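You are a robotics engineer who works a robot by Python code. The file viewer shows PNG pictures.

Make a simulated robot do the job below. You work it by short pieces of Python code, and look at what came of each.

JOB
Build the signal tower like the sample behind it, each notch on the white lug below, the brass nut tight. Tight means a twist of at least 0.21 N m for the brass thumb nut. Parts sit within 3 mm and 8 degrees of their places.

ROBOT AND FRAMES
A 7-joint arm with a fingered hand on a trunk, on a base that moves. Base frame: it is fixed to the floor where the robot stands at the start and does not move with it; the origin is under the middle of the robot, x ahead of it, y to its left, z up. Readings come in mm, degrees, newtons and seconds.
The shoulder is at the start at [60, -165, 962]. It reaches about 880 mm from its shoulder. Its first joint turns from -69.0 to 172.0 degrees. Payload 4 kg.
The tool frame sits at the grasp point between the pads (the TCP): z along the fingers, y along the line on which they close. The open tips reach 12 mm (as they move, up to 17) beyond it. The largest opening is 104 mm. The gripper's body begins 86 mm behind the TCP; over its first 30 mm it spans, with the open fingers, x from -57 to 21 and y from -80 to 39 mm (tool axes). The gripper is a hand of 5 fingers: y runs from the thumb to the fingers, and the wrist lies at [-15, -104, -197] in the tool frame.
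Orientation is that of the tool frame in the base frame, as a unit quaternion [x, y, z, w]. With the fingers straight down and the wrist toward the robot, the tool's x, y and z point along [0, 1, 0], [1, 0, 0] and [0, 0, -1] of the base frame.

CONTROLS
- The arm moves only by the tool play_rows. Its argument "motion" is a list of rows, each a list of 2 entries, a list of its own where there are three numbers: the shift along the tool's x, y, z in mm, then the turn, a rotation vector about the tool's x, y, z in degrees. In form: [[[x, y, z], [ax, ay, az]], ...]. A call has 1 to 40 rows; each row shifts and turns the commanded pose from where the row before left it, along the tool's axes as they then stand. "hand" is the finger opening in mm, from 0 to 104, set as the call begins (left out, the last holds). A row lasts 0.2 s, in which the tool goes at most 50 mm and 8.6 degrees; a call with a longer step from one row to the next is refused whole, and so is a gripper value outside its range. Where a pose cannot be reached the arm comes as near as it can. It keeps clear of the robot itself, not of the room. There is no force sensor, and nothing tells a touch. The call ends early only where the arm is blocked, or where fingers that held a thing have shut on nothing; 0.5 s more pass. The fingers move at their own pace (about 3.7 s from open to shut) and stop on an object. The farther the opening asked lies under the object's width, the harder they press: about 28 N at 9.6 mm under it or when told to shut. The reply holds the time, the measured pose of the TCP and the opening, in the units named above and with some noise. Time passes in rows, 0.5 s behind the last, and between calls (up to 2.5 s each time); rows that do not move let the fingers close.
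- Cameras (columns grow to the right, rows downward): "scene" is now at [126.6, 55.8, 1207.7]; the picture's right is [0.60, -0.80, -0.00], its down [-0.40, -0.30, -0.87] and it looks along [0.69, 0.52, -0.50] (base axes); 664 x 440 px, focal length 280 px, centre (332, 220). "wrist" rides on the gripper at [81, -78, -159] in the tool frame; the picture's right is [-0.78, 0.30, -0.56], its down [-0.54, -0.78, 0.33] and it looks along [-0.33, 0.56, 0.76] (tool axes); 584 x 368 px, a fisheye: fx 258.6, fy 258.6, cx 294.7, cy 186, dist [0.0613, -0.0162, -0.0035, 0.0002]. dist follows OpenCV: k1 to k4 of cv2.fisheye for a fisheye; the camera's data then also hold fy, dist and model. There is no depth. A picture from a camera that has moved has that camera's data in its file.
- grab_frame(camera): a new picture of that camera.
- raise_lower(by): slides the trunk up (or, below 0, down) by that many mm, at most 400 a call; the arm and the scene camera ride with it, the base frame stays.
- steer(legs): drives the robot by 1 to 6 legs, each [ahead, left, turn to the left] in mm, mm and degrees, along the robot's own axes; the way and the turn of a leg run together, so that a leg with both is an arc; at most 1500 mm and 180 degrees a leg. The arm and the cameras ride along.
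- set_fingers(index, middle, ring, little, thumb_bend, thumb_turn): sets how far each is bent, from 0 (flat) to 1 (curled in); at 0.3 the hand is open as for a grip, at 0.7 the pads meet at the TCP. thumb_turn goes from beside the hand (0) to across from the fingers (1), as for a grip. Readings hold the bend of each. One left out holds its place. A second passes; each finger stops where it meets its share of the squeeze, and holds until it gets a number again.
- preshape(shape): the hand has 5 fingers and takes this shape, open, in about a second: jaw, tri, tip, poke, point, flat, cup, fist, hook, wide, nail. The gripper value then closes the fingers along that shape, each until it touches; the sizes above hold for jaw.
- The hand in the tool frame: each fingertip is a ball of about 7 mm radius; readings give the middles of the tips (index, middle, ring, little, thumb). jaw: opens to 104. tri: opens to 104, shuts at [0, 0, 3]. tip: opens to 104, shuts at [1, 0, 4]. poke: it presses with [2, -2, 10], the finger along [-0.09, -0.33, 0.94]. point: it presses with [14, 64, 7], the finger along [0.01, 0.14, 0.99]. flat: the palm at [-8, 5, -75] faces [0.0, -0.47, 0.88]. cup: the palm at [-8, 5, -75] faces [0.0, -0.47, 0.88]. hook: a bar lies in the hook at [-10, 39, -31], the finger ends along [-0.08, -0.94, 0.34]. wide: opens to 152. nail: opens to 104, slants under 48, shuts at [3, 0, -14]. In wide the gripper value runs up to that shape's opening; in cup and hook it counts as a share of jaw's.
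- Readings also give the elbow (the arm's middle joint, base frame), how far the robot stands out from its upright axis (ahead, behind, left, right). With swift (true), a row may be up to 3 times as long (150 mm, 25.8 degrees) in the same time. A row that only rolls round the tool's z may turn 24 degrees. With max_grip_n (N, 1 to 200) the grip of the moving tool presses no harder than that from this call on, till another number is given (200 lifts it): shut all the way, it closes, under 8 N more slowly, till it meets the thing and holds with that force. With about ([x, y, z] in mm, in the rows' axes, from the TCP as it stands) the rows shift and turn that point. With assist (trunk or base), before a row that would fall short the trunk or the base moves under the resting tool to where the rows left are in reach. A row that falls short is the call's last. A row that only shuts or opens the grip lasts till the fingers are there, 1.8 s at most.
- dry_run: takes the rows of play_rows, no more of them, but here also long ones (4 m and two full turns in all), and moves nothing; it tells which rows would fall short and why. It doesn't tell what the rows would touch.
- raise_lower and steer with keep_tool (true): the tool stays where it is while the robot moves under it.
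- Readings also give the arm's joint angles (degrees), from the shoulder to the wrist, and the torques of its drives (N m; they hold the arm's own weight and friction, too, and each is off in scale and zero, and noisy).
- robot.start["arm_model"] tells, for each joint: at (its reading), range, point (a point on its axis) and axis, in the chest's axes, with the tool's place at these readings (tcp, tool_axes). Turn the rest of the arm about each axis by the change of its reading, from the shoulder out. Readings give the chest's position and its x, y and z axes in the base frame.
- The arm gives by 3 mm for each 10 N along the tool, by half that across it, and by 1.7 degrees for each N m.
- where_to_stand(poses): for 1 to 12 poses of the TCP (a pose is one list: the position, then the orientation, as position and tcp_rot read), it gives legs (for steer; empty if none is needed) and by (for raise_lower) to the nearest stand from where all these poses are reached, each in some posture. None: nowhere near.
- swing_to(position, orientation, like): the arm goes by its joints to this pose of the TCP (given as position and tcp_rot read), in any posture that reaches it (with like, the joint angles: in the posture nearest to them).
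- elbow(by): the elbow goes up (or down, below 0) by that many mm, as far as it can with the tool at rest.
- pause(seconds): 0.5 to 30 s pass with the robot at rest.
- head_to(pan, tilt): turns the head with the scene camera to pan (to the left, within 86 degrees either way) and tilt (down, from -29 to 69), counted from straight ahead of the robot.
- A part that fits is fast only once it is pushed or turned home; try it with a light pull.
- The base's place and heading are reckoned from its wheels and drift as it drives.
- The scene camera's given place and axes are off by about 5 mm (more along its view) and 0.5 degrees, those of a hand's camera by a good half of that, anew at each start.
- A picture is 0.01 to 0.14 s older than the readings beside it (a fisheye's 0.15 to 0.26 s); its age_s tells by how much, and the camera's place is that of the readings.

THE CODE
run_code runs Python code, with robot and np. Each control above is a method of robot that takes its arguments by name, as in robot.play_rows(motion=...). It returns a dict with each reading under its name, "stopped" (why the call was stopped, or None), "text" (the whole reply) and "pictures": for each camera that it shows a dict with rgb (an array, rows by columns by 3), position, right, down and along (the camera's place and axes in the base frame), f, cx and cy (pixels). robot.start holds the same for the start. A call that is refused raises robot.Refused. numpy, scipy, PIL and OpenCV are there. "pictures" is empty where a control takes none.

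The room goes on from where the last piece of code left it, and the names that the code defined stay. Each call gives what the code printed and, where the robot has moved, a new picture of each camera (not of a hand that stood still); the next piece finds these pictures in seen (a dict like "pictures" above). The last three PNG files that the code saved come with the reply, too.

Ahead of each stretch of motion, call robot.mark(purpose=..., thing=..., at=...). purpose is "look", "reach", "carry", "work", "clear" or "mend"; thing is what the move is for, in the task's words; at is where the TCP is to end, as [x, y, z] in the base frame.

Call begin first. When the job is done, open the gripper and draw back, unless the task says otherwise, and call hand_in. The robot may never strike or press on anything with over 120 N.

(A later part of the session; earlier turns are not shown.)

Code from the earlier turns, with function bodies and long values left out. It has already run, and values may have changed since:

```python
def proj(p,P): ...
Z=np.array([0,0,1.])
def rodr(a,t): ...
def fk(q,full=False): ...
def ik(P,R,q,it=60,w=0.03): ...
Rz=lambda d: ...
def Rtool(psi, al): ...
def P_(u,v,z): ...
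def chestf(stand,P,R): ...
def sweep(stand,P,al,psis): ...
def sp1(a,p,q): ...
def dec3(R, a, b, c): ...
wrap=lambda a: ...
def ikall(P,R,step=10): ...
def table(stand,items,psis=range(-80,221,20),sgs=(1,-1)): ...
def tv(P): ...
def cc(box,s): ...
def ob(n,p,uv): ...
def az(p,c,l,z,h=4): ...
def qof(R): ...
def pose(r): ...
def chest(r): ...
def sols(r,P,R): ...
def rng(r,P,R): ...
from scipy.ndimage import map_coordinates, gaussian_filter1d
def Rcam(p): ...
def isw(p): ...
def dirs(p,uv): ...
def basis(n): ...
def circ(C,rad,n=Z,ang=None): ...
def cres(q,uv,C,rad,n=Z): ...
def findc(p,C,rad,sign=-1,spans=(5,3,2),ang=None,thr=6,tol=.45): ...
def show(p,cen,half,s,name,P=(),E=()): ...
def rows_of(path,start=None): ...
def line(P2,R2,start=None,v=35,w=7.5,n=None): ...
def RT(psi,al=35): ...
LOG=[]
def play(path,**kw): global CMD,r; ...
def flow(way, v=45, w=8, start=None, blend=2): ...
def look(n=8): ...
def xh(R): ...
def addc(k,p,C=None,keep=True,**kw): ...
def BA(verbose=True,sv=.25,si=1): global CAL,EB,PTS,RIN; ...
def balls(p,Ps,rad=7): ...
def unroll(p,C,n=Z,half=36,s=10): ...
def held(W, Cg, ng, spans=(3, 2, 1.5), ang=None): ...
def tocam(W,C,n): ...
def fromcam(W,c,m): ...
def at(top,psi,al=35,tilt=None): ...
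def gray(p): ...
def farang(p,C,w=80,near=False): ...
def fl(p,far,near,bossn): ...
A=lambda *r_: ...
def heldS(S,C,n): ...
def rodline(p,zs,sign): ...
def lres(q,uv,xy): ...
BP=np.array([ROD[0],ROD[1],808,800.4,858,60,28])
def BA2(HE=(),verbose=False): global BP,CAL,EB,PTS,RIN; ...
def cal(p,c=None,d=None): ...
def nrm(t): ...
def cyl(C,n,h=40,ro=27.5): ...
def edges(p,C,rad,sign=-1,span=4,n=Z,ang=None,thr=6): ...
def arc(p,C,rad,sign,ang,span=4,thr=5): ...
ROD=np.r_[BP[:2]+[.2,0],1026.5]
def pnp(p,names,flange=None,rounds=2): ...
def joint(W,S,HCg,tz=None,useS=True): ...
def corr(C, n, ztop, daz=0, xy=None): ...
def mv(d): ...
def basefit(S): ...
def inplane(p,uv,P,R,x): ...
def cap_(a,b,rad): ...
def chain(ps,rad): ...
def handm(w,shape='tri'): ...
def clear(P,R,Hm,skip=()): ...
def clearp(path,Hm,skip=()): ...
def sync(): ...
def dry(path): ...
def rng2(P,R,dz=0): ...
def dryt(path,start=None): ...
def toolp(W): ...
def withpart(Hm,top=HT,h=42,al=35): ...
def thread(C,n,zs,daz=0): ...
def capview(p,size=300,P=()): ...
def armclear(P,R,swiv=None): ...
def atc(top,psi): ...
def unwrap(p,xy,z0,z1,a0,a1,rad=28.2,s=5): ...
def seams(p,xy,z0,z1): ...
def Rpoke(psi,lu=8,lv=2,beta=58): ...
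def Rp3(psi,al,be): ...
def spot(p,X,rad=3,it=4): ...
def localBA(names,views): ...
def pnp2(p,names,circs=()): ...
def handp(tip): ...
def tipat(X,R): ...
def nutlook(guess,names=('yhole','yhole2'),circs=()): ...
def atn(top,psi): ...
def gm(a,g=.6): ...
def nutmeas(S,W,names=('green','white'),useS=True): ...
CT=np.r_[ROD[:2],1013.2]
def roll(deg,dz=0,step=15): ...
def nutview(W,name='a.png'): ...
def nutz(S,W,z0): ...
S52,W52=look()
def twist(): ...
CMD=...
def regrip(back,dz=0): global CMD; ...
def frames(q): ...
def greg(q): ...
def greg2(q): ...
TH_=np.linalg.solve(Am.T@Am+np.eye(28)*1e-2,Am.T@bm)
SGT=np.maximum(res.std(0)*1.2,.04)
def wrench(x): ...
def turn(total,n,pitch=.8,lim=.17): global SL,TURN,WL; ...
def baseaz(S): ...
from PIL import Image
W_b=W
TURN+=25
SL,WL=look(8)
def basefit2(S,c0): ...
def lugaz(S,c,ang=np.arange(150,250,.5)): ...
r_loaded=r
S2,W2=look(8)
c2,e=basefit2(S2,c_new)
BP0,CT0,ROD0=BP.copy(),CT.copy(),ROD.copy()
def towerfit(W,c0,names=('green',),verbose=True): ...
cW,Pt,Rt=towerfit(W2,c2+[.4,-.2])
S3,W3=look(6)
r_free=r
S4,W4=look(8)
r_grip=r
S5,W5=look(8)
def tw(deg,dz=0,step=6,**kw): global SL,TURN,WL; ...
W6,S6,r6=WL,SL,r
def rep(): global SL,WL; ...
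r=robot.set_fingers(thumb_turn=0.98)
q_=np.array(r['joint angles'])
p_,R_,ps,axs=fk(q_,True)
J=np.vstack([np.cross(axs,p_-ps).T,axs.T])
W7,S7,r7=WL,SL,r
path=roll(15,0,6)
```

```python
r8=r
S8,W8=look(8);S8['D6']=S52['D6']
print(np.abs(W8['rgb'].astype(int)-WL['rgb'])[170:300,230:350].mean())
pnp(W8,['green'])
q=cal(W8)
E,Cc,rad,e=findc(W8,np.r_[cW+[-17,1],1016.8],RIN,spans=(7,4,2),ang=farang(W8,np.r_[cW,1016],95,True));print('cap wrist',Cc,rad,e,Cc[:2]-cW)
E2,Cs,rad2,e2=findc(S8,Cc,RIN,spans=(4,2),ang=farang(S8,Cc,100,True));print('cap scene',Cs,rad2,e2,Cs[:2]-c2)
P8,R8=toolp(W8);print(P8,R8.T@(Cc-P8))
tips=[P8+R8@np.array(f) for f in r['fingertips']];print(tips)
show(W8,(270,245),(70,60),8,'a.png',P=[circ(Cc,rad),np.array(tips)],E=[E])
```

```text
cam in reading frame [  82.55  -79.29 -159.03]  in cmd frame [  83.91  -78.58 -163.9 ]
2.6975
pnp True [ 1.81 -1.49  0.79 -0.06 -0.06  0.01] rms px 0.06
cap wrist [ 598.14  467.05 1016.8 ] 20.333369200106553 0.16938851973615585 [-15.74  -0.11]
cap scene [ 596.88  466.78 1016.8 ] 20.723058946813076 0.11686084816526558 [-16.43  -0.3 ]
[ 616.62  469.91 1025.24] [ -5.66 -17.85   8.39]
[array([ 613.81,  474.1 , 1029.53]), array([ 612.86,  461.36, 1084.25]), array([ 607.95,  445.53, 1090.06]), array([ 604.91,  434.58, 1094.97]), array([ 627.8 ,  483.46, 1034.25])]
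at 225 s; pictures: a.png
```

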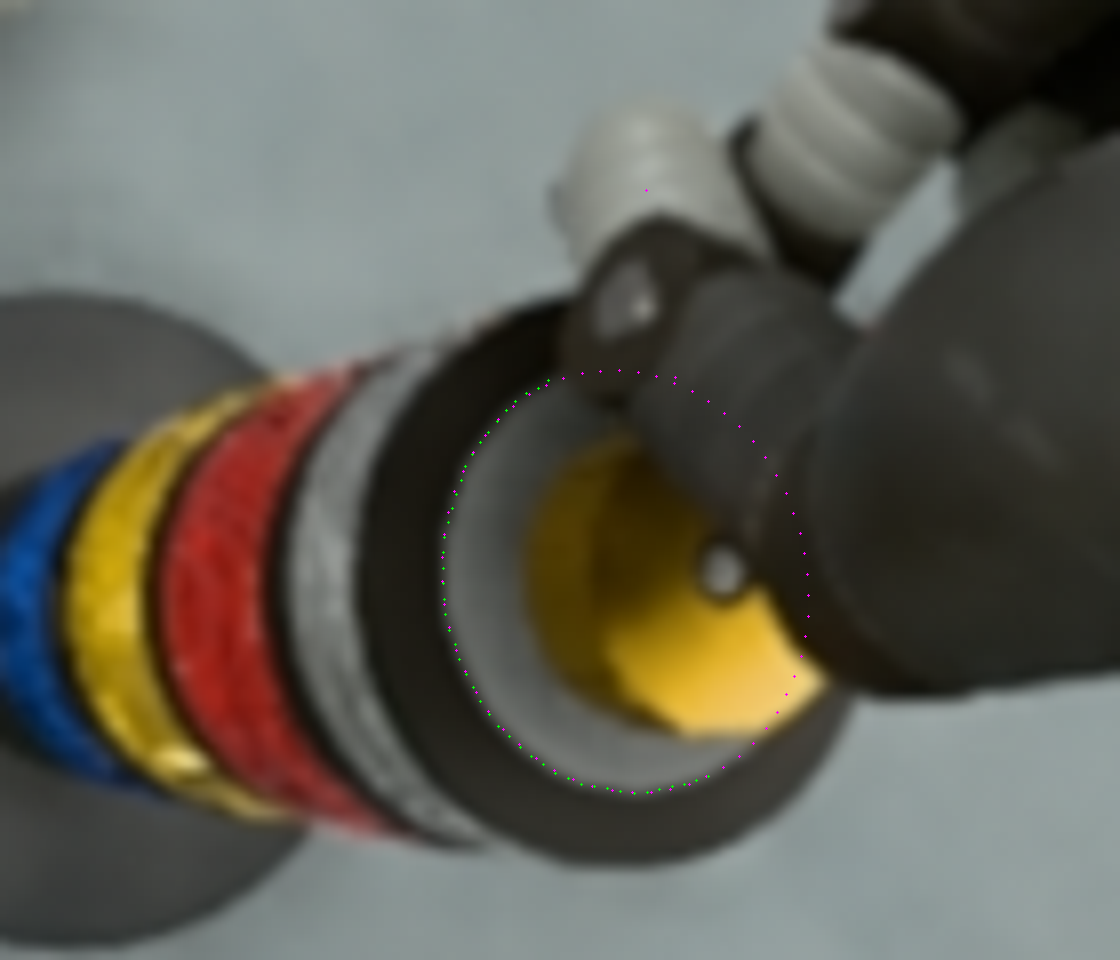

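```python
robot.mark(purpose='mend',thing='signal tower',at=[639,469,1022])
p0=CMD[0].copy();R0=CMD[1].copy();d=np.array([24,1.5,-2.5])
w_=np.array([.5,1,1,1,1,1,.8,.7,.7,.7,.5]);fr=np.cumsum(w_)/w_.sum()
path=[(p0+d*a,R0) for a in fr];assert dryt(path).startswith('every')
play(path);rep()
```

```text
t 227.4 stopped None pos [ 636.9  469.6 1021. ] err [-1.62 -0.65  4.3 ] rot err [-0.16  0.01  0.2 ] w 3.2 q [-50.7, 122.6, 6.4, 118.0, 42.0, -56.8, 133.6] chest z 1370.9
t 227.4 None P-cmd [-1.62 -0.65  4.3 ] w 3.2 fingers [4.1, -5.1, -4.8] [-9.1, -2.2, -59.0] [15.1, 9.0, -9.0] [0.76, 1.0, 1.0, 1.0, 0.79, 1.0] [10.88, 6.73, 4.26, -0.19, -0.35, -0.49, 0.01] wrench [-0.97  0.28 -0.23  0.01 -0.03 -0.01]
cam in reading frame [  80.49  -78.04 -159.84]  in cmd frame [  79.77  -79.87 -163.9 ]
tower [613.63 468.03] D6 [-0.33  1.2   0.   -0.05 -0.2  -0.01] rms 0.07 true tcp [ 636.96  470.28 1022.07] tcp-cmd [-1.56  0.02  5.37] nut top in tool [ -5.71 -22.71  -6.98]
[613.15 468.02] 0.12 [210.5 198.5 204.  203.5 204. ] 204.1
at 227 s; pictures: scene, wrist, Wz.png, a.png
```

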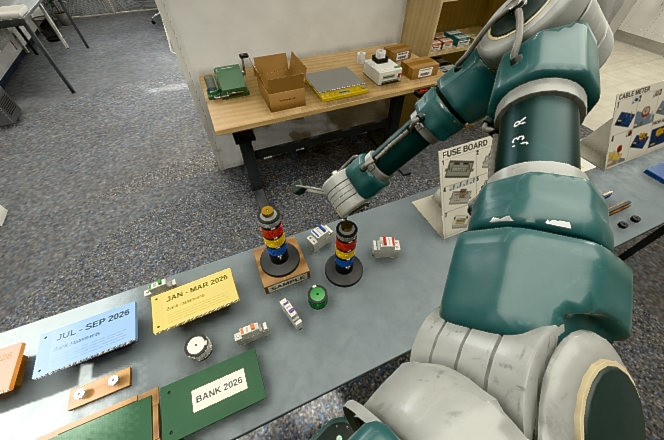

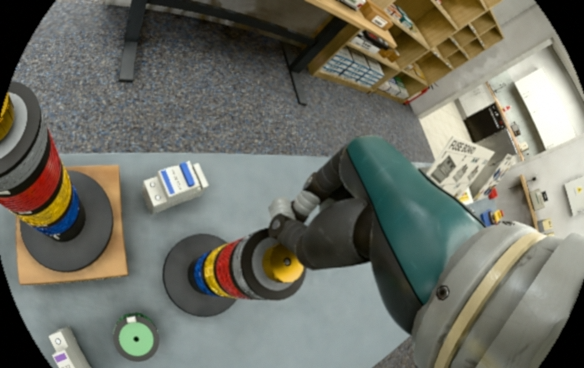

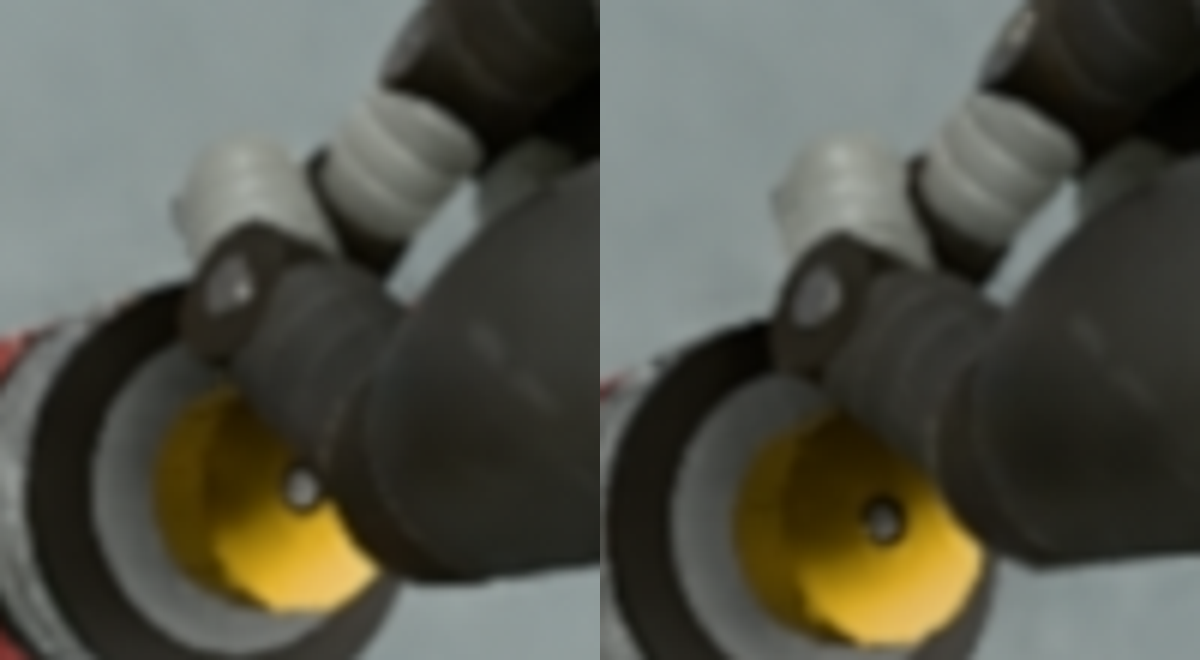

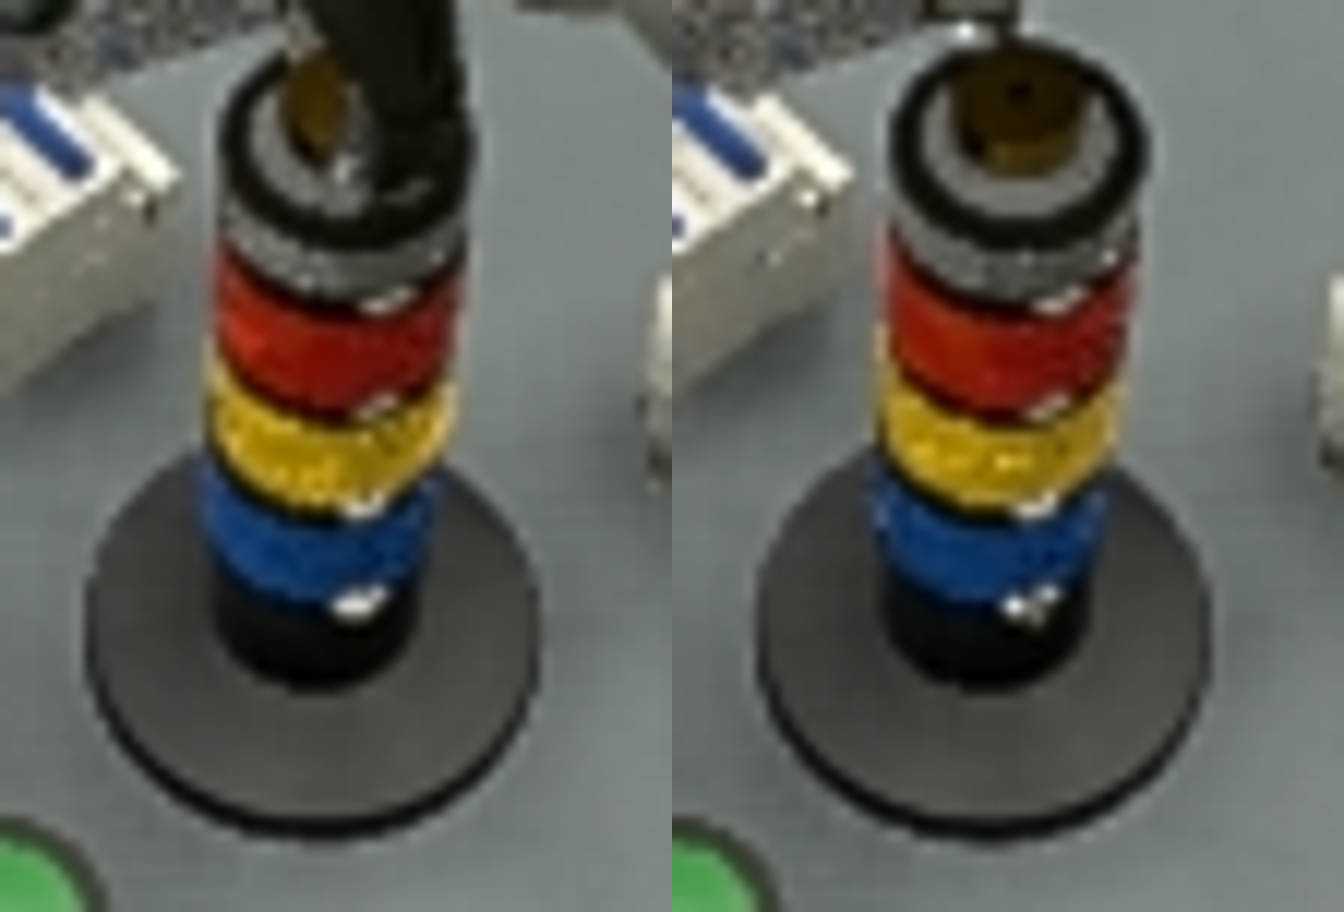

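```python
W9,S9,r9=WL,SL,r
cW9,_,_=towerfit(W9,cW,('green',))
def unwrap(W,c):
    towerfit(W,c,(),False);cc_,_,_=towerfit(W,c,(),False);q=cal(W);ang=np.arange(0,360,.5)
    rows=[]
    for rad in np.arange(10,14.3,.15): rows.append(circ(np.r_[cc_,1028.4],rad,Z,ang))
    for z in np.arange(1028.4,1014,-.25): rows.append(circ(np.r_[cc_,z],14.3,Z,ang))
    uv=proj(q,np.vstack(rows))
    im=np.stack([map_coordinates(W['rgb'][...,k].astype(float),uv[:,::-1].T,order=3) for k in range(3)],-1).reshape(len(rows),len(ang),3)
    return np.clip(255*(np.clip(im,0,255)/255)**.7,0,255).astype(np.uint8)
ims=[unwrap(w,c) for w,c in((W_b,ROD0[:2]),(W2,cW),(W3,cW),(W4,cW),(W5,cW),(W6,cW),(W7,cW),(W9,cW))]
Image.fromarray(np.vstack([np.vstack([i,np.zeros((4,720,3),np.uint8)]) for i in ims])).resize((1440,1100),Image.BICUBIC).save('a.png')
Image.fromarray(np.hstack([Image.fromarray(w['rgb']).crop(b).resize((600,600),Image.BICUBIC) for w,b in ((W3,(103,0,163,60)),(W7,(47,0,107,60)))])).save('b.png')
def wrench2(x,sm=(.08,.08),sf=(15,15,15)):
    q=np.array(x['joint angles']);p,R,ps,axs=fk(q,True);J=np.vstack([R.T@np.cross(axs,p-ps).T,R.T@axs.T]);d=np.array(x['joint torques'])-greg2(q)@TH_
    A_=np.vstack([J.T*np.r_[[1e-3]*3,[1]*3]/SGT[:,None],np.diag(1/np.r_[sf,sm,2])]);b=np.r_[d/SGT,np.zeros(6)];w=np.linalg.lstsq(A_,b,rcond=None)[0]
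    return w,np.sqrt(np.linalg.inv(A_.T@A_)[5,5]),d,((A_@w-b)**2).sum()
for nm,x in(('tri20',W_b['r']),('tri27',r_loaded),('free',W2['r']),('free',W3['r']),('free',r_free),('grip',r_grip),('r6',r6),('r7',r7),('r8',r8),('r9',r9)):
    print(nm,*wrench2(x,(.1,.025)))
```

```text
tower [613.63 468.03] D6 [-0.33  1.2   0.   -0.05 -0.2  -0.01] rms 0.07 true tcp [ 636.96  470.28 1022.07] tcp-cmd [-1.56  0.02  5.37] nut top in tool [ -5.71 -22.71  -6.98]
tri20 [ 2.37  0.87 -1.16  0.02 -0.    0.21] 0.05309789883763184 [ 0.72  0.54  1.47 -0.75 -0.14  0.03  0.25] 4.6757659358089265
tri27 [ 2.43  3.63 -1.31 -0.03 -0.    0.19] 0.054295177847605104 [ 0.79  0.7   0.58 -2.33 -0.55 -0.65  0.27] 4.478713472987158
free [-0.01  0.2   0.41  0.01 -0.   -0.02] 0.054303794646779854 [-0.26 -0.86  0.   -0.12  0.02  0.   -0.03] 3.31967494218413
free [-0.08 -0.3   0.35 -0.01  0.   -0.02] 0.051749914522982464 [-0.2  -0.19 -0.17  0.19  0.02  0.04 -0.02] 0.08506288157568018
free [ 0.5   0.28  1.33  0.   -0.   -0.05] 0.051970592470443396 [-0.52 -0.41  0.03  0.08  0.02  0.12 -0.04] 1.1410136725650715
grip [ 1.32  1.44 -0.99 -0.03 -0.   -0.05] 0.05198854384090955 [ 0.62  0.05  1.22 -0.3  -0.32 -0.02  0.02] 2.6126154640403425
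r6 [-0.63  1.76 -0.19 -0.02 -0.    0.08] 0.0530445386079434 [ 0.04 -0.65 -0.03 -0.93 -0.08 -0.45  0.05] 3.14884082614334
r7 [ 1.67  0.56  0.33 -0.01  0.    0.24] 0.05301725876526105 [ 0.77 -0.12  0.5  -0.21 -0.05  0.08  0.27] 1.3549123644558576
r8 [-2.1  -3.88 -0.87  0.03 -0.   -0.05] 0.053920334720682556 [-0.9  -0.11 -0.37  1.79  0.61  0.39 -0.15] 1.6413816167672282
r9 [-0.64 -0.66  0.31 -0.01  0.    0.02] 0.0535026955363163 [-0.14 -1.09 -0.36  0.53  0.12  0.03 -0.  ] 4.345740270508559
at 227 s; pictures: a.png, b.png
```

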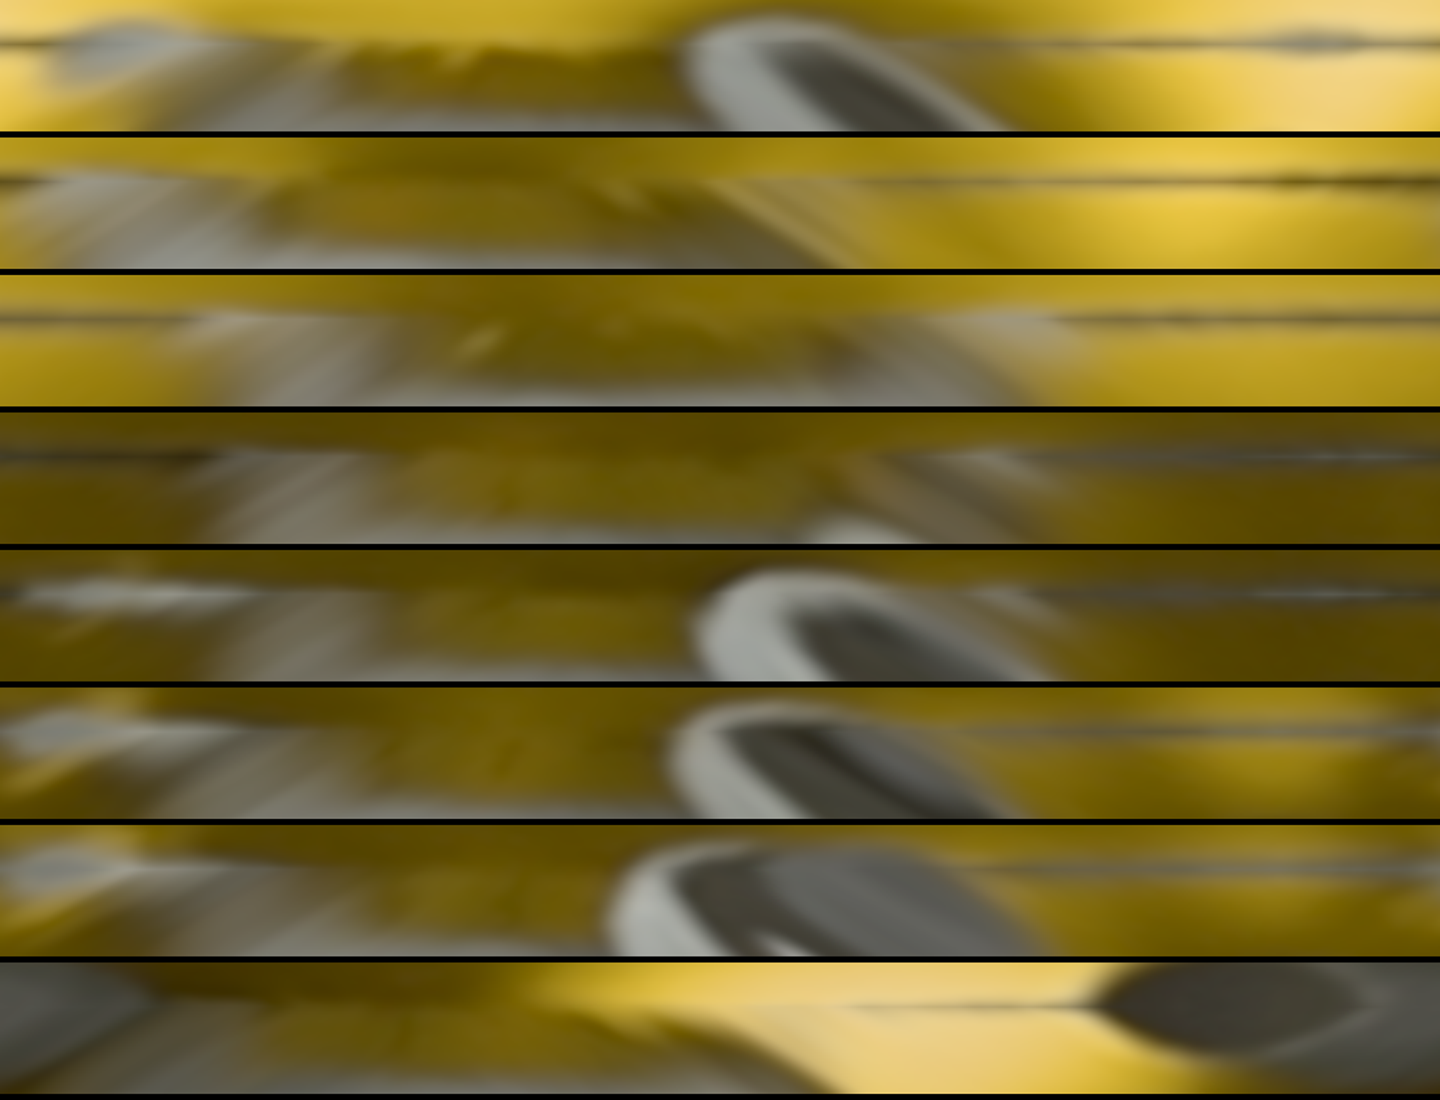

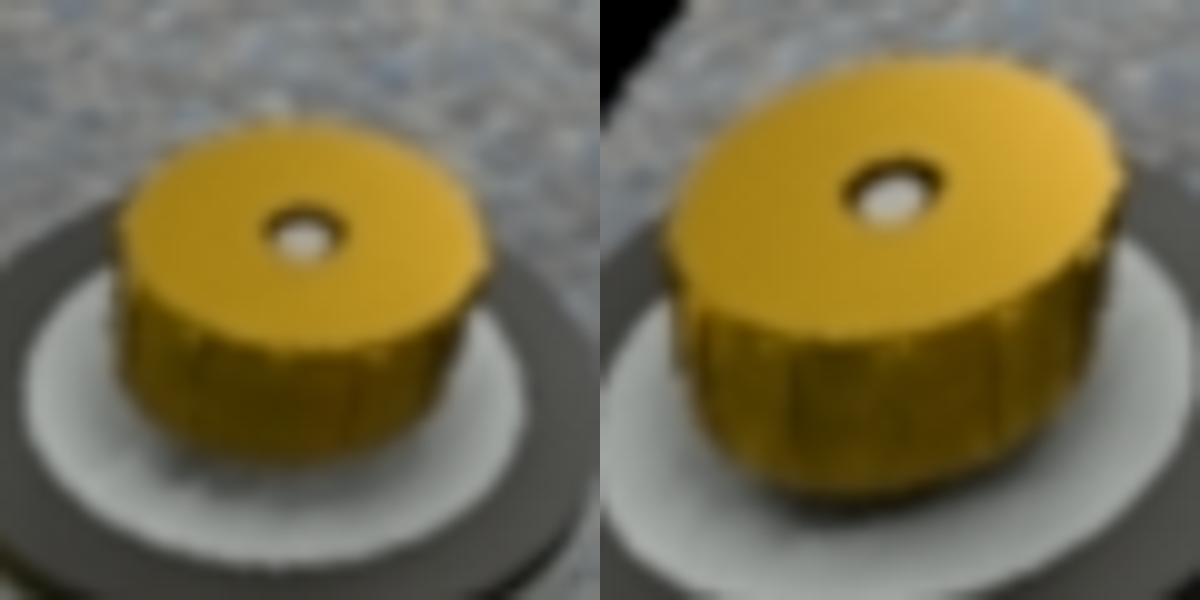

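```python
cW=np.array([613.5,467.9]);BP[:2]=cW;CT[:2]=cW;ROD[:2]=cW
robot.mark(purpose='mend',thing='brass thumb nut',at=[614,468,1026])
OFF=np.array([-.7,-1.1,5.2])
p0=CMD[0].copy();R0_=CMD[1].copy();R1=R0_@Rz(-30)
tgt=np.r_[cW,1026.3]-R1@np.array([-.8,.3,0])-OFF;top=tgt+Z*27
fz=[.15,.45,.7,.88,.97,1];fx=[0,0,.15,.5,.85,1];fa=[0,0,.22,.5,.78,1]
path=[(np.r_[p0[:2]+(top-p0)[:2]*b,p0[2]+(top-p0)[2]*a],R0_@Rz(-30*c)) for a,b,c in zip(fz,fx,fa)]
assert dryt(path).startswith('every')
play(path)
r=robot.preshape(shape='tri');print(r['fingertips'],r['width'])
S3,W3=look(6);c3,P3,R3=towerfit(W3,cW,('green','scap'))
print(R0, robot.start['arm_model'].keys() if isinstance(robot.start['arm_model'],dict) else robot.start['arm_model'])
```

```text
t 229.0 stopped None pos [ 612.2  469.  1052.3] err [-1.43 -0.64  4.2 ] rot err [-0.35  0.1   0.15] w 3.2 q [-29.1, 118.3, -13.3, 125.1, 27.4, -40.0, 113.6] chest z 1370.9
[[7.3, 55.9, 4.5], [-9.0, 51.8, 4.2], [-25.2, -7.2, -55.8], [-36.2, -9.7, -63.3], [2.9, -55.5, 2.9]] 93.6
cam in reading frame [  82.66  -78.51 -157.77]  in cmd frame [  82.52  -79.56 -162.3 ]
tower [613.25 467.7 ] D6 [ 0.24 -0.47  1.42  0.07 -0.26 -0.16] rms 0.08 true tcp [ 611.8   468.78 1053.15] tcp-cmd [-1.83 -0.86  5.05] nut top in tool [-1.4   0.99 24.16]
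[[ 0.15  0.99  0.  ]
 [ 0.99 -0.15  0.  ]
 [ 0.    0.   -1.  ]] dict_keys(['at', 'range', 'point', 'axis', 'slides', 'tcp', 'tool_axes'])
at 236 s; pictures: scene, wrist
```

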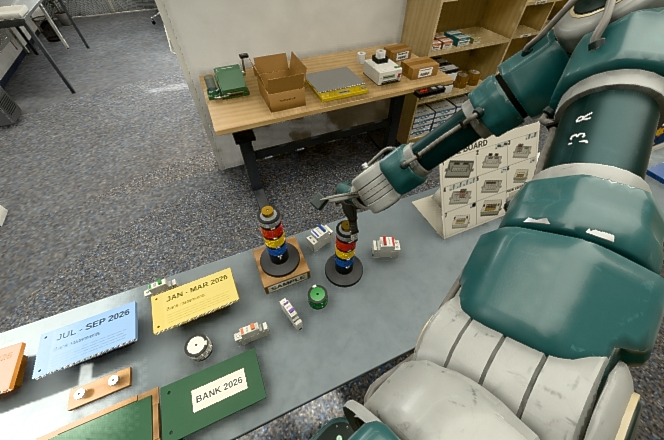

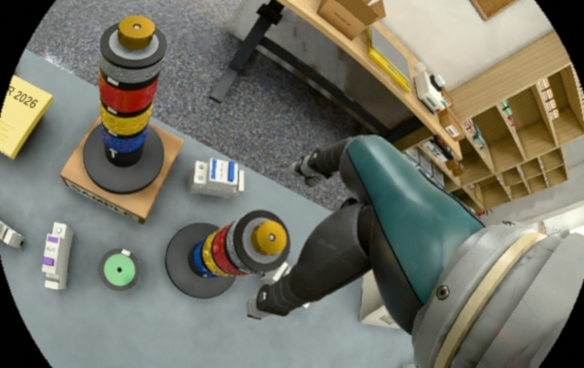

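```python
am=robot.start['arm_model'];Rc=np.array(r['chest axes']).T
for cand in (np.array(am['tool_axes']),np.array(am['tool_axes']).T):
    R0=cand;e=np.abs(Rc@fk(np.array(r['joint angles']))[1]-pose(r)[1]).max();print(e)
    if e<.05: break
print(r['text'])
for nm,x in [('run',w['r']) for w in LOG if 155<w['r']['time']<212]+[('tri20',W_b['r']),('tri27',r_loaded),('free',W2['r']),('free',r_free),('grip',r_grip),('r6',r6),('r7',r7),('r8',r8),('r9',r9),('now',r)]:
    print(nm,x['time'],*wrench2(x,(.1,.04 if x['shape']=='tri' else .02)))
```

```text
0.0017921440054534665
time: 229.9
position: [611.9, 468.5, 1052.3]
tcp_rot: [0.565, 0.825, -0.003, -0.001]
width: 93.6
shape: tri
bend: [0.31, 0.36, 0.96, 0.98, 0.36, 0.97]
fingertips: [[7.3, 55.9, 4.5], [-9.0, 51.8, 4.2], [-25.2, -7.2, -55.8], [-36.2, -9.7, -63.3], [2.9, -55.5, 2.9]]
joint angles: [-29.0, 118.2, -13.5, 125.2, 27.4, -40.1, 113.7]
joint torques: [8.58, 11.14, 4.62, -0.52, -0.47, -0.31, 0.02]
elbow: [487.8, 215.7, 1498.8]
trunk travel left (down, up): [-866.0, 44.0]
robot x, y, heading: [41.4, 425.6, 46.8]
stands out: [488.0, 240.0, 240.0, 551.0]
chest position: [47.8, 423.2, 1370.9]
chest axes: [[0.6846, 0.729, -0.0015], [-0.7289, 0.6846, 0.0037], [0.0037, -0.0015, 1.0]]
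head pan, tilt: [-42.1, 50.0]
run 156.9 [-2.72 -0.04  3.81  0.04 -0.   -0.07] 0.05540015803953698 [-1.6  -0.89 -0.56  1.5   0.61  0.35 -0.19] 2.047142486091133
run 165.2 [-1.23  0.32 -1.14  0.    0.    0.06] 0.0532006784367517 [ 0.51  0.59  0.45 -0.76  0.02 -0.33  0.02] 0.21706672827793488
run 166.7 [-0.33 -1.15 -2.92 -0.05  0.    0.07] 0.053997802313627975 [ 0.33 -0.52  0.45  0.45 -0.04 -0.18  0.07] 5.080474483973776
run 168.2 [-1.02 -0.   -3.4  -0.04 -0.    0.04] 0.05536674952836914 [ 0.17  0.34  0.42 -0.01  0.12 -0.46  0.03] 3.943551473923472
run 178.9 [ 2.77  0.97 -0.86 -0.04 -0.    0.09] 0.05578460233810652 [ 0.09 -0.15  0.06 -1.39 -0.58 -0.23  0.19] 4.751284897180566
run 187.0 [-0.77  0.95  2.23  0.    0.01  0.  ] 0.05386945456883571 [-1.01 -0.76 -0.07 -0.71 -0.03 -0.14 -0.02] 6.9072008745918065
run 188.9 [ 1.93 -0.42  1.78 -0.02 -0.   -0.05] 0.053887599356662125 [-0.52  0.04  0.53  0.56 -0.12  0.48  0.01] 0.7213234775864354
run 190.7 [ 0.46 -2.57  0.29 -0.04 -0.    0.07] 0.055595118150406846 [-0.24  0.72  1.23 -0.25  0.02  0.47  0.04] 4.599933963372116
run 198.6 [1.61 0.41 2.07 0.   0.   0.06] 0.05370177657229444 [-1.11 -0.61 -0.61  0.88  0.1   0.31  0.09] 0.4647381628318563
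run 200.3 [ 2.83  0.71  3.68 -0.01  0.    0.04] 0.053948569575351345 [-0.27 -1.1   0.53  0.18 -0.12  0.55  0.11] 3.1131791405733815
run 202.5 [ 3.24  0.81 -0.47 -0.02 -0.   -0.01] 0.05561093615967168 [ 0.34 -0.17  0.12 -1.56 -0.7  -0.1   0.11] 3.355576085849462
run 211.0 [ 3.21 -1.7  -3.85 -0.01 -0.    0.1 ] 0.05341668739035881 [0.5  0.13 0.08 1.39 0.26 0.68 0.2 ] 0.6724315174896546
tri20 212.9 [ 2.24  1.26 -1.15  0.03 -0.01  0.22] 0.053983576570254176 [ 0.72  0.54  1.47 -0.75 -0.14  0.03  0.25] 4.591127868145085
tri27 214.4 [ 1.84  3.98 -1.33 -0.02 -0.01  0.19] 0.054969182079086715 [ 0.79  0.7   0.58 -2.33 -0.55 -0.65  0.27] 4.4935428476573325
free 216.0 [-0.03  0.21  0.41  0.01 -0.   -0.02] 0.054976143605693424 [-0.26 -0.86  0.   -0.12  0.02  0.   -0.03] 3.312014705966909
free 220.6 [ 0.45  0.37  1.32  0.01 -0.   -0.05] 0.04980080995871539 [-0.52 -0.41  0.03  0.08  0.02  0.12 -0.04] 1.138871534649017
grip 221.6 [ 1.06  1.62 -1.02 -0.02 -0.   -0.05] 0.049816582288784196 [ 0.62  0.05  1.22 -0.3  -0.32 -0.02  0.02] 2.6396371767204876
r6 222.7 [-0.91  1.64 -0.21 -0.02 -0.    0.08] 0.05078957847793195 [ 0.04 -0.65 -0.03 -0.93 -0.08 -0.45  0.05] 3.154202637295473
r7 223.5 [ 1.56  0.8   0.34 -0.01  0.    0.24] 0.050763504652362366 [ 0.77 -0.12  0.5  -0.21 -0.05  0.08  0.27] 1.3493494115627693
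r8 224.8 [-1.46 -4.14 -0.88  0.04 -0.   -0.05] 0.051645222946980464 [-0.9  -0.11 -0.37  1.79  0.61  0.39 -0.15] 1.6074419718879673
r9 227.4 [-0.52 -0.77  0.32 -0.01  0.    0.02] 0.051226946774519146 [-0.14 -1.09 -0.36  0.53  0.12  0.03 -0.  ] 4.339244662377854
now 229.9 [-0.18 -0.05  0.53 -0.02  0.    0.  ] 0.053153072120636885 [ 0.09 -0.16 -0.32  0.06 -0.02 -0.02  0.01] 1.5204731748565001
at 236 s; pictures: none, as the robot has not moved
```

```python
robot.mark(purpose='mend',thing='brass thumb nut',at=[613,468,1027])
p0=CMD[0].copy();Rk=CMD[1].copy();d=Rk@np.array([-.9,.5,26.2])
w_=np.array([.6,1,1,1,.8,.5,.25]);fr=np.cumsum(w_)/w_.sum()
path=[(p0+d*a,Rk) for a in fr]
assert dryt(path).startswith('every')
play(path,hand=38)
def rep():
    global SL,WL,NT
    P,R=pose(r)
    print('t',r['time'],r['stopped'],'P-cmd',P-CMD[0],'w',r['width'],r.get('shape'),r['fingertips'][0],r['fingertips'][1],r['fingertips'][4],r['bend'],'\nwrench tool',*wrench2(r,(.1,.04)))
    Wp=WL
    SL,WL=look(8);c_,P_t,R_t=towerfit(WL,cW,('green',));NT=R_t.T@(np.r_[c_,1029]-P_t)
    SL['D6']=S52['D6'];cs,e=basefit2(SL,cW);l=lugaz(SL,cs);print(cs,round(e,2),np.array(l),np.mean(l))
    Image.fromarray(np.hstack([Image.fromarray(w['rgb']).crop((240,175,340,285)).resize((600,660),Image.BICUBIC) for w in (Wp,WL)])).save('Wz.png')
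    Image.fromarray(np.hstack([show(s_,(346,255),(28,38),12,None) for s_ in (S9,SL)])).save('a.png')
rep();r_free2=r
```

```text
t 239.2 stopped None pos [ 612.6  468.  1027.4] err [-1.82 -0.98  5.5 ] rot err [-0.28  0.19 -0.01] w 37.0 q [-36.1, 114.9, -8.7, 123.0, 23.7, -41.5, 114.4] chest z 1372.3
t 239.2 None P-cmd [-1.82 -0.98  5.5 ] w 37.0 tri [8.8, 25.6, 3.4] [-8.7, 26.1, 3.4] [1.0, -27.0, 3.0] [0.55, 0.56, 0.95, 0.96, 0.56, 1.0] 
wrench tool [ 0.3   0.23  1.62 -0.03  0.    0.  ] 0.053248800250518036 [ 0.06 -0.86 -0.39  0.15 -0.02  0.08  0.02] 4.307754278151053
cam in reading frame [  82.65  -78.15 -158.3 ]  in cmd frame [  82.95  -79.4  -163.9 ]
tower [613.44 468.13] D6 [ 0.75 -0.25  0.8   0.01 -0.19 -0.  ] rms 0.09 true tcp [ 613.28  468.99 1027.99] tcp-cmd [-1.14  0.01  6.09] nut top in tool [-0.86 -0.16 -1.  ]
[613.1  467.98] 0.12 [211.  202.5 208.5 203.  207. ] 206.4
at 239 s; pictures: scene, wrist, Wz.png, a.png
```

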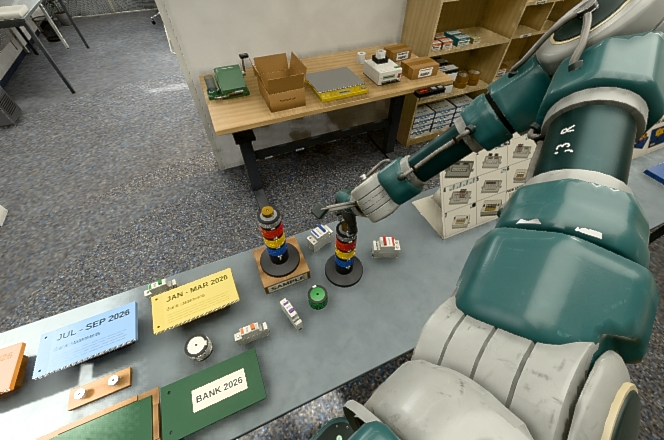

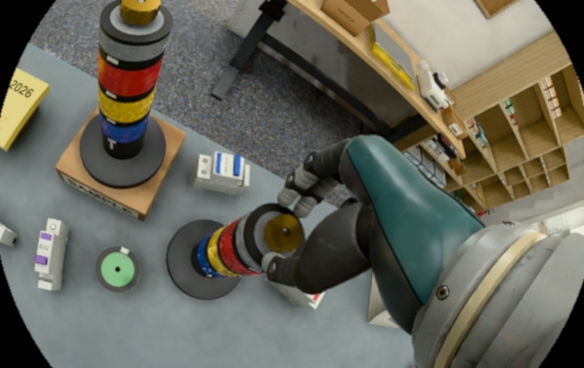

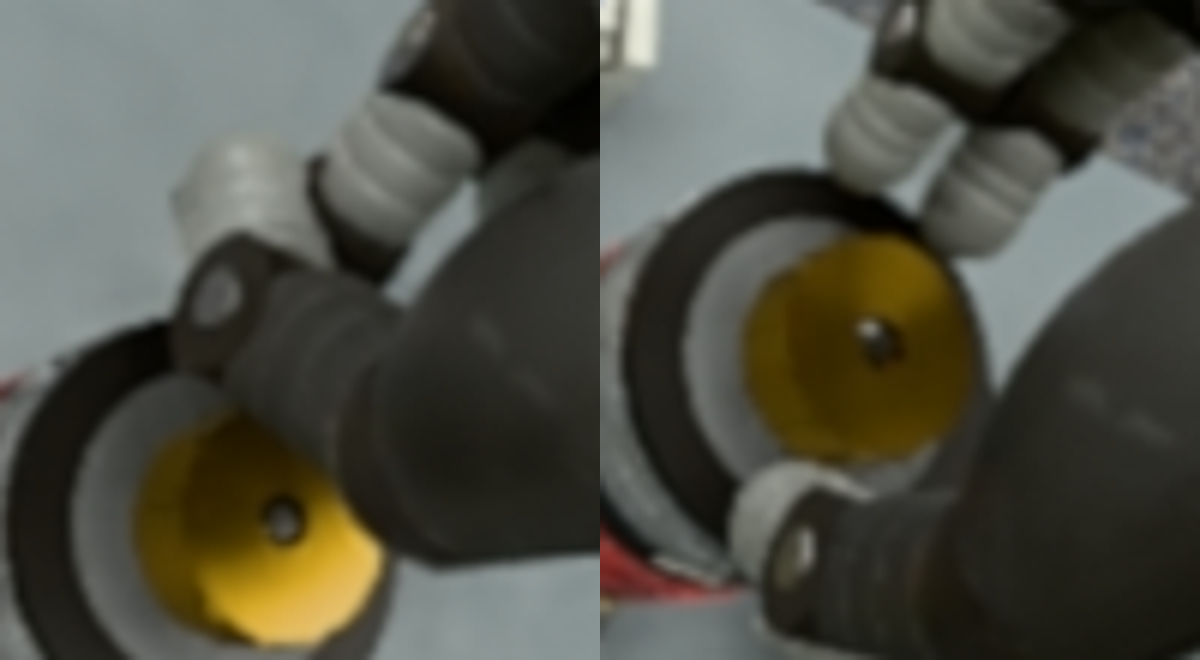

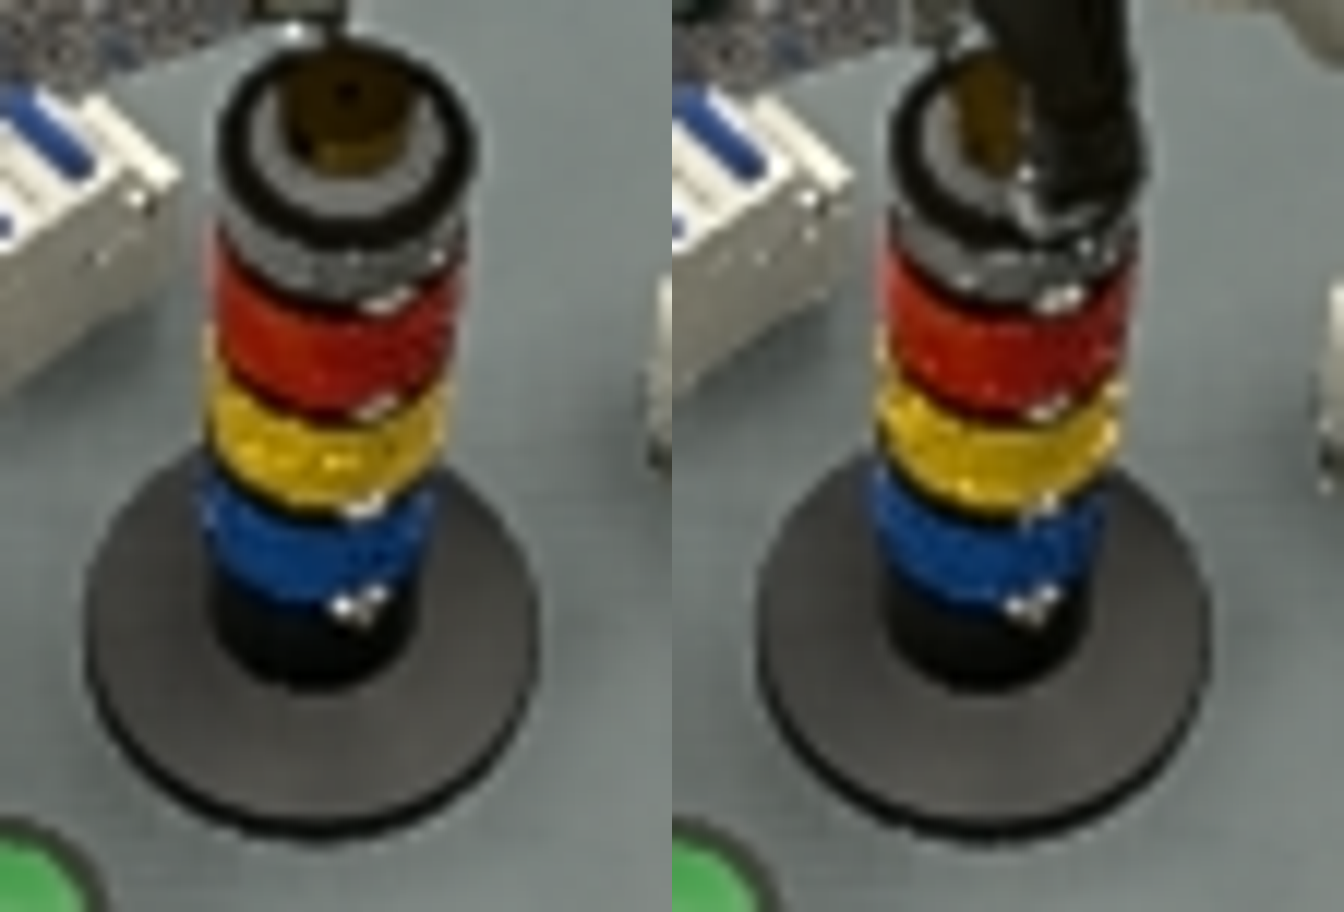

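```python
p0=CMD[0].copy();Rk=CMD[1].copy();p1=p0+Rk@np.array([-.3,-.7,1.4])
play([(p1,Rk)]*4,hand=0,max_grip_n=30);rep();r_grip2=r
```

```text
t 240.5 stopped None pos [ 610.9  469.4 1025.3] err [-2.98  0.95  4.8 ] rot err [-0.31  0.35 -0.01] w 17.5 q [-36.5, 114.5, -8.4, 123.0, 23.4, -41.7, 114.5] chest z 1372.3
t 240.5 None P-cmd [-2.98  0.95  4.8 ] w 17.5 tri [9.6, 14.1, 4.6] [-8.7, 15.9, 3.9] [-0.1, -18.3, 3.3] [0.65, 0.63, 0.97, 0.98, 0.62, 1.0] 
wrench tool [-0.51  2.6   0.68 -0.02 -0.    0.04] 0.05326452191510832 [ 0.15 -0.53  0.44 -1.13 -0.21 -0.38  0.03] 4.00071614612455
cam in reading frame [  79.99  -78.15 -158.63]  in cmd frame [  82.42  -79.34 -163.8 ]
tower [613.41 468.2 ] D6 [ 0.92  0.62  0.17  0.04 -0.1  -0.  ] rms 0.11 true tcp [ 612.9   469.   1025.65] tcp-cmd [-0.98  0.56  5.15] nut top in tool [-0.95  0.18 -3.34]
[613.17 467.95] 0.12 [211.  201.  203.5 202.  207. ] 204.9
at 240 s; pictures: scene, wrist, Wz.png, a.png
```

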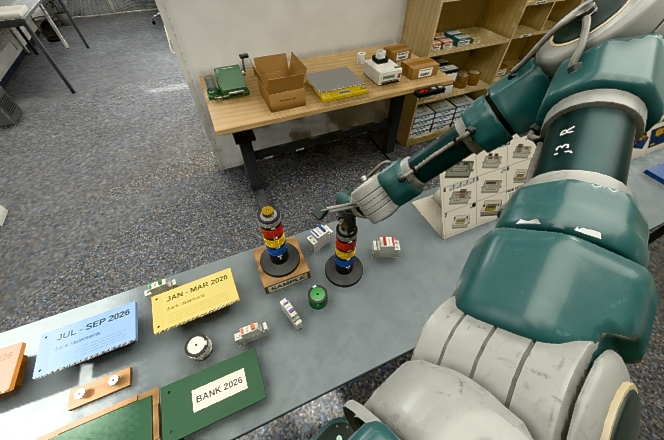

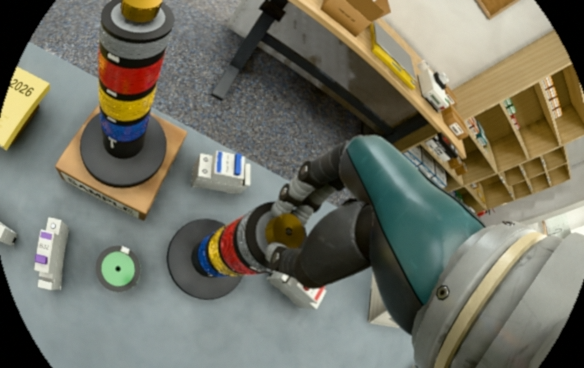

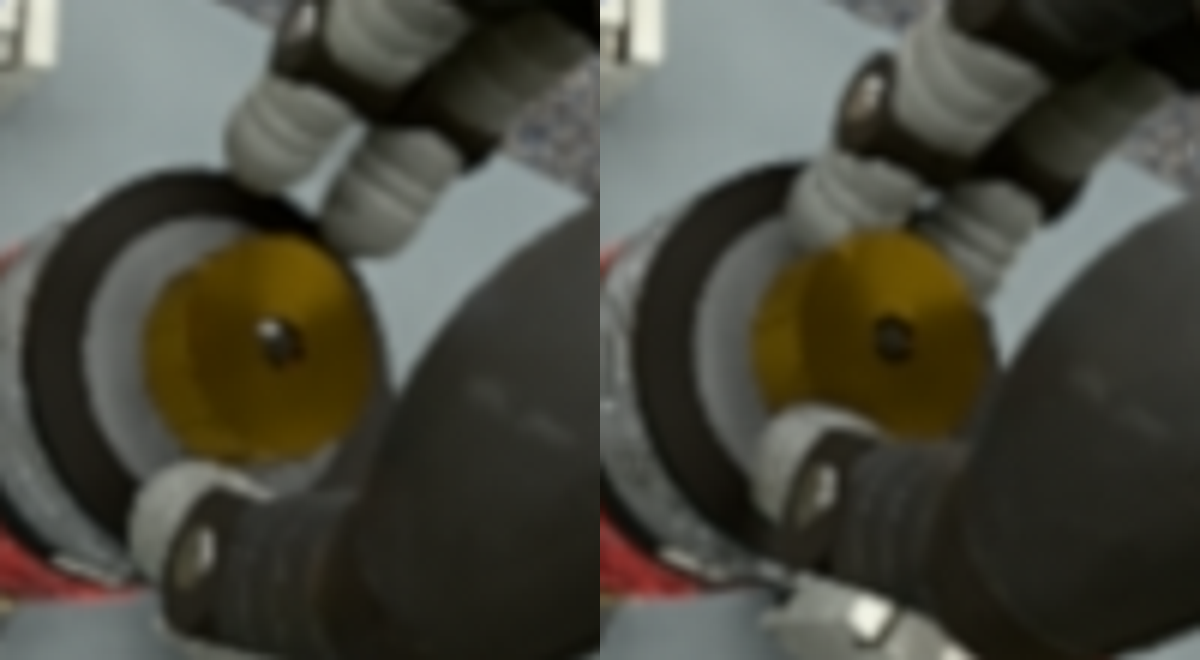

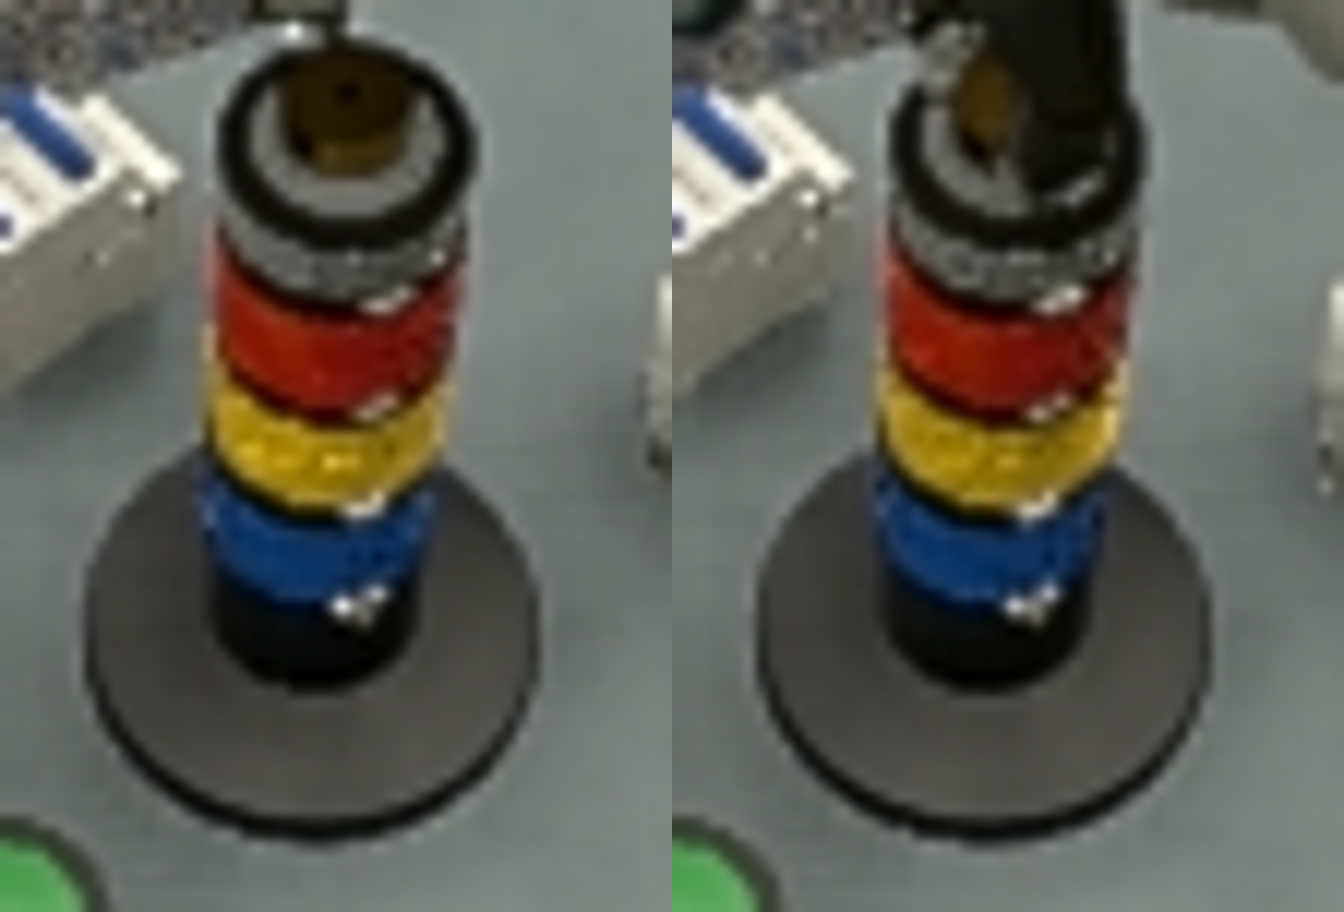

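```python
robot.mark(purpose='work',thing='brass thumb nut',at=[613,468,1026])
def tw2(deg,d=(0,0,0),fr=(.25,.7,1)):
    p0=CMD[0].copy();Rk=CMD[1].copy()
    path=[(p0+Rk@np.array(d,float),Rk@Rz(deg*a)) for a in fr];assert dryt(path).startswith('every')
    play(path);rep()
tw2(10,(0,-1.3,.7))
```

```text
t 241.7 stopped None pos [ 610.4  469.3 1025.3] err [-2.27  1.32  5.5 ] rot err [ 0.1  -0.23  0.08] w 14.3 q [-41.0, 114.5, -2.7, 124.0, 27.4, -50.3, 120.5] chest z 1372.5
t 241.7 None P-cmd [-2.27  1.32  5.5 ] w 14.3 tri [11.2, 12.6, 3.7] [-6.9, 17.9, 4.3] [-1.7, -17.6, 3.0] [0.65, 0.62, 1.0, 1.0, 0.62, 1.0] 
wrench tool [-3.21 -0.3   2.37 -0.04  0.    0.05] 0.05393882231990237 [-1.75 -1.37 -1.9  -0.36  0.36 -0.54 -0.09] 3.4590156457368932
cam in reading frame [  80.76  -78.26 -159.06]  in cmd frame [  82.23  -81.04 -164.3 ]
tower [613.35 467.69] D6 [ 0.72  0.12  0.32 -0.05 -0.23 -0.  ] rms 0.12 true tcp [ 611.27  468.56 1026.13] tcp-cmd [-1.39  0.58  6.33] nut top in tool [-1.26  1.88 -2.86]
[613.23 468.11] 0.11 [208.  203.  206.5 200.5 202. ] 204.0
at 242 s; pictures: scene, wrist, Wz.png, a.png
```

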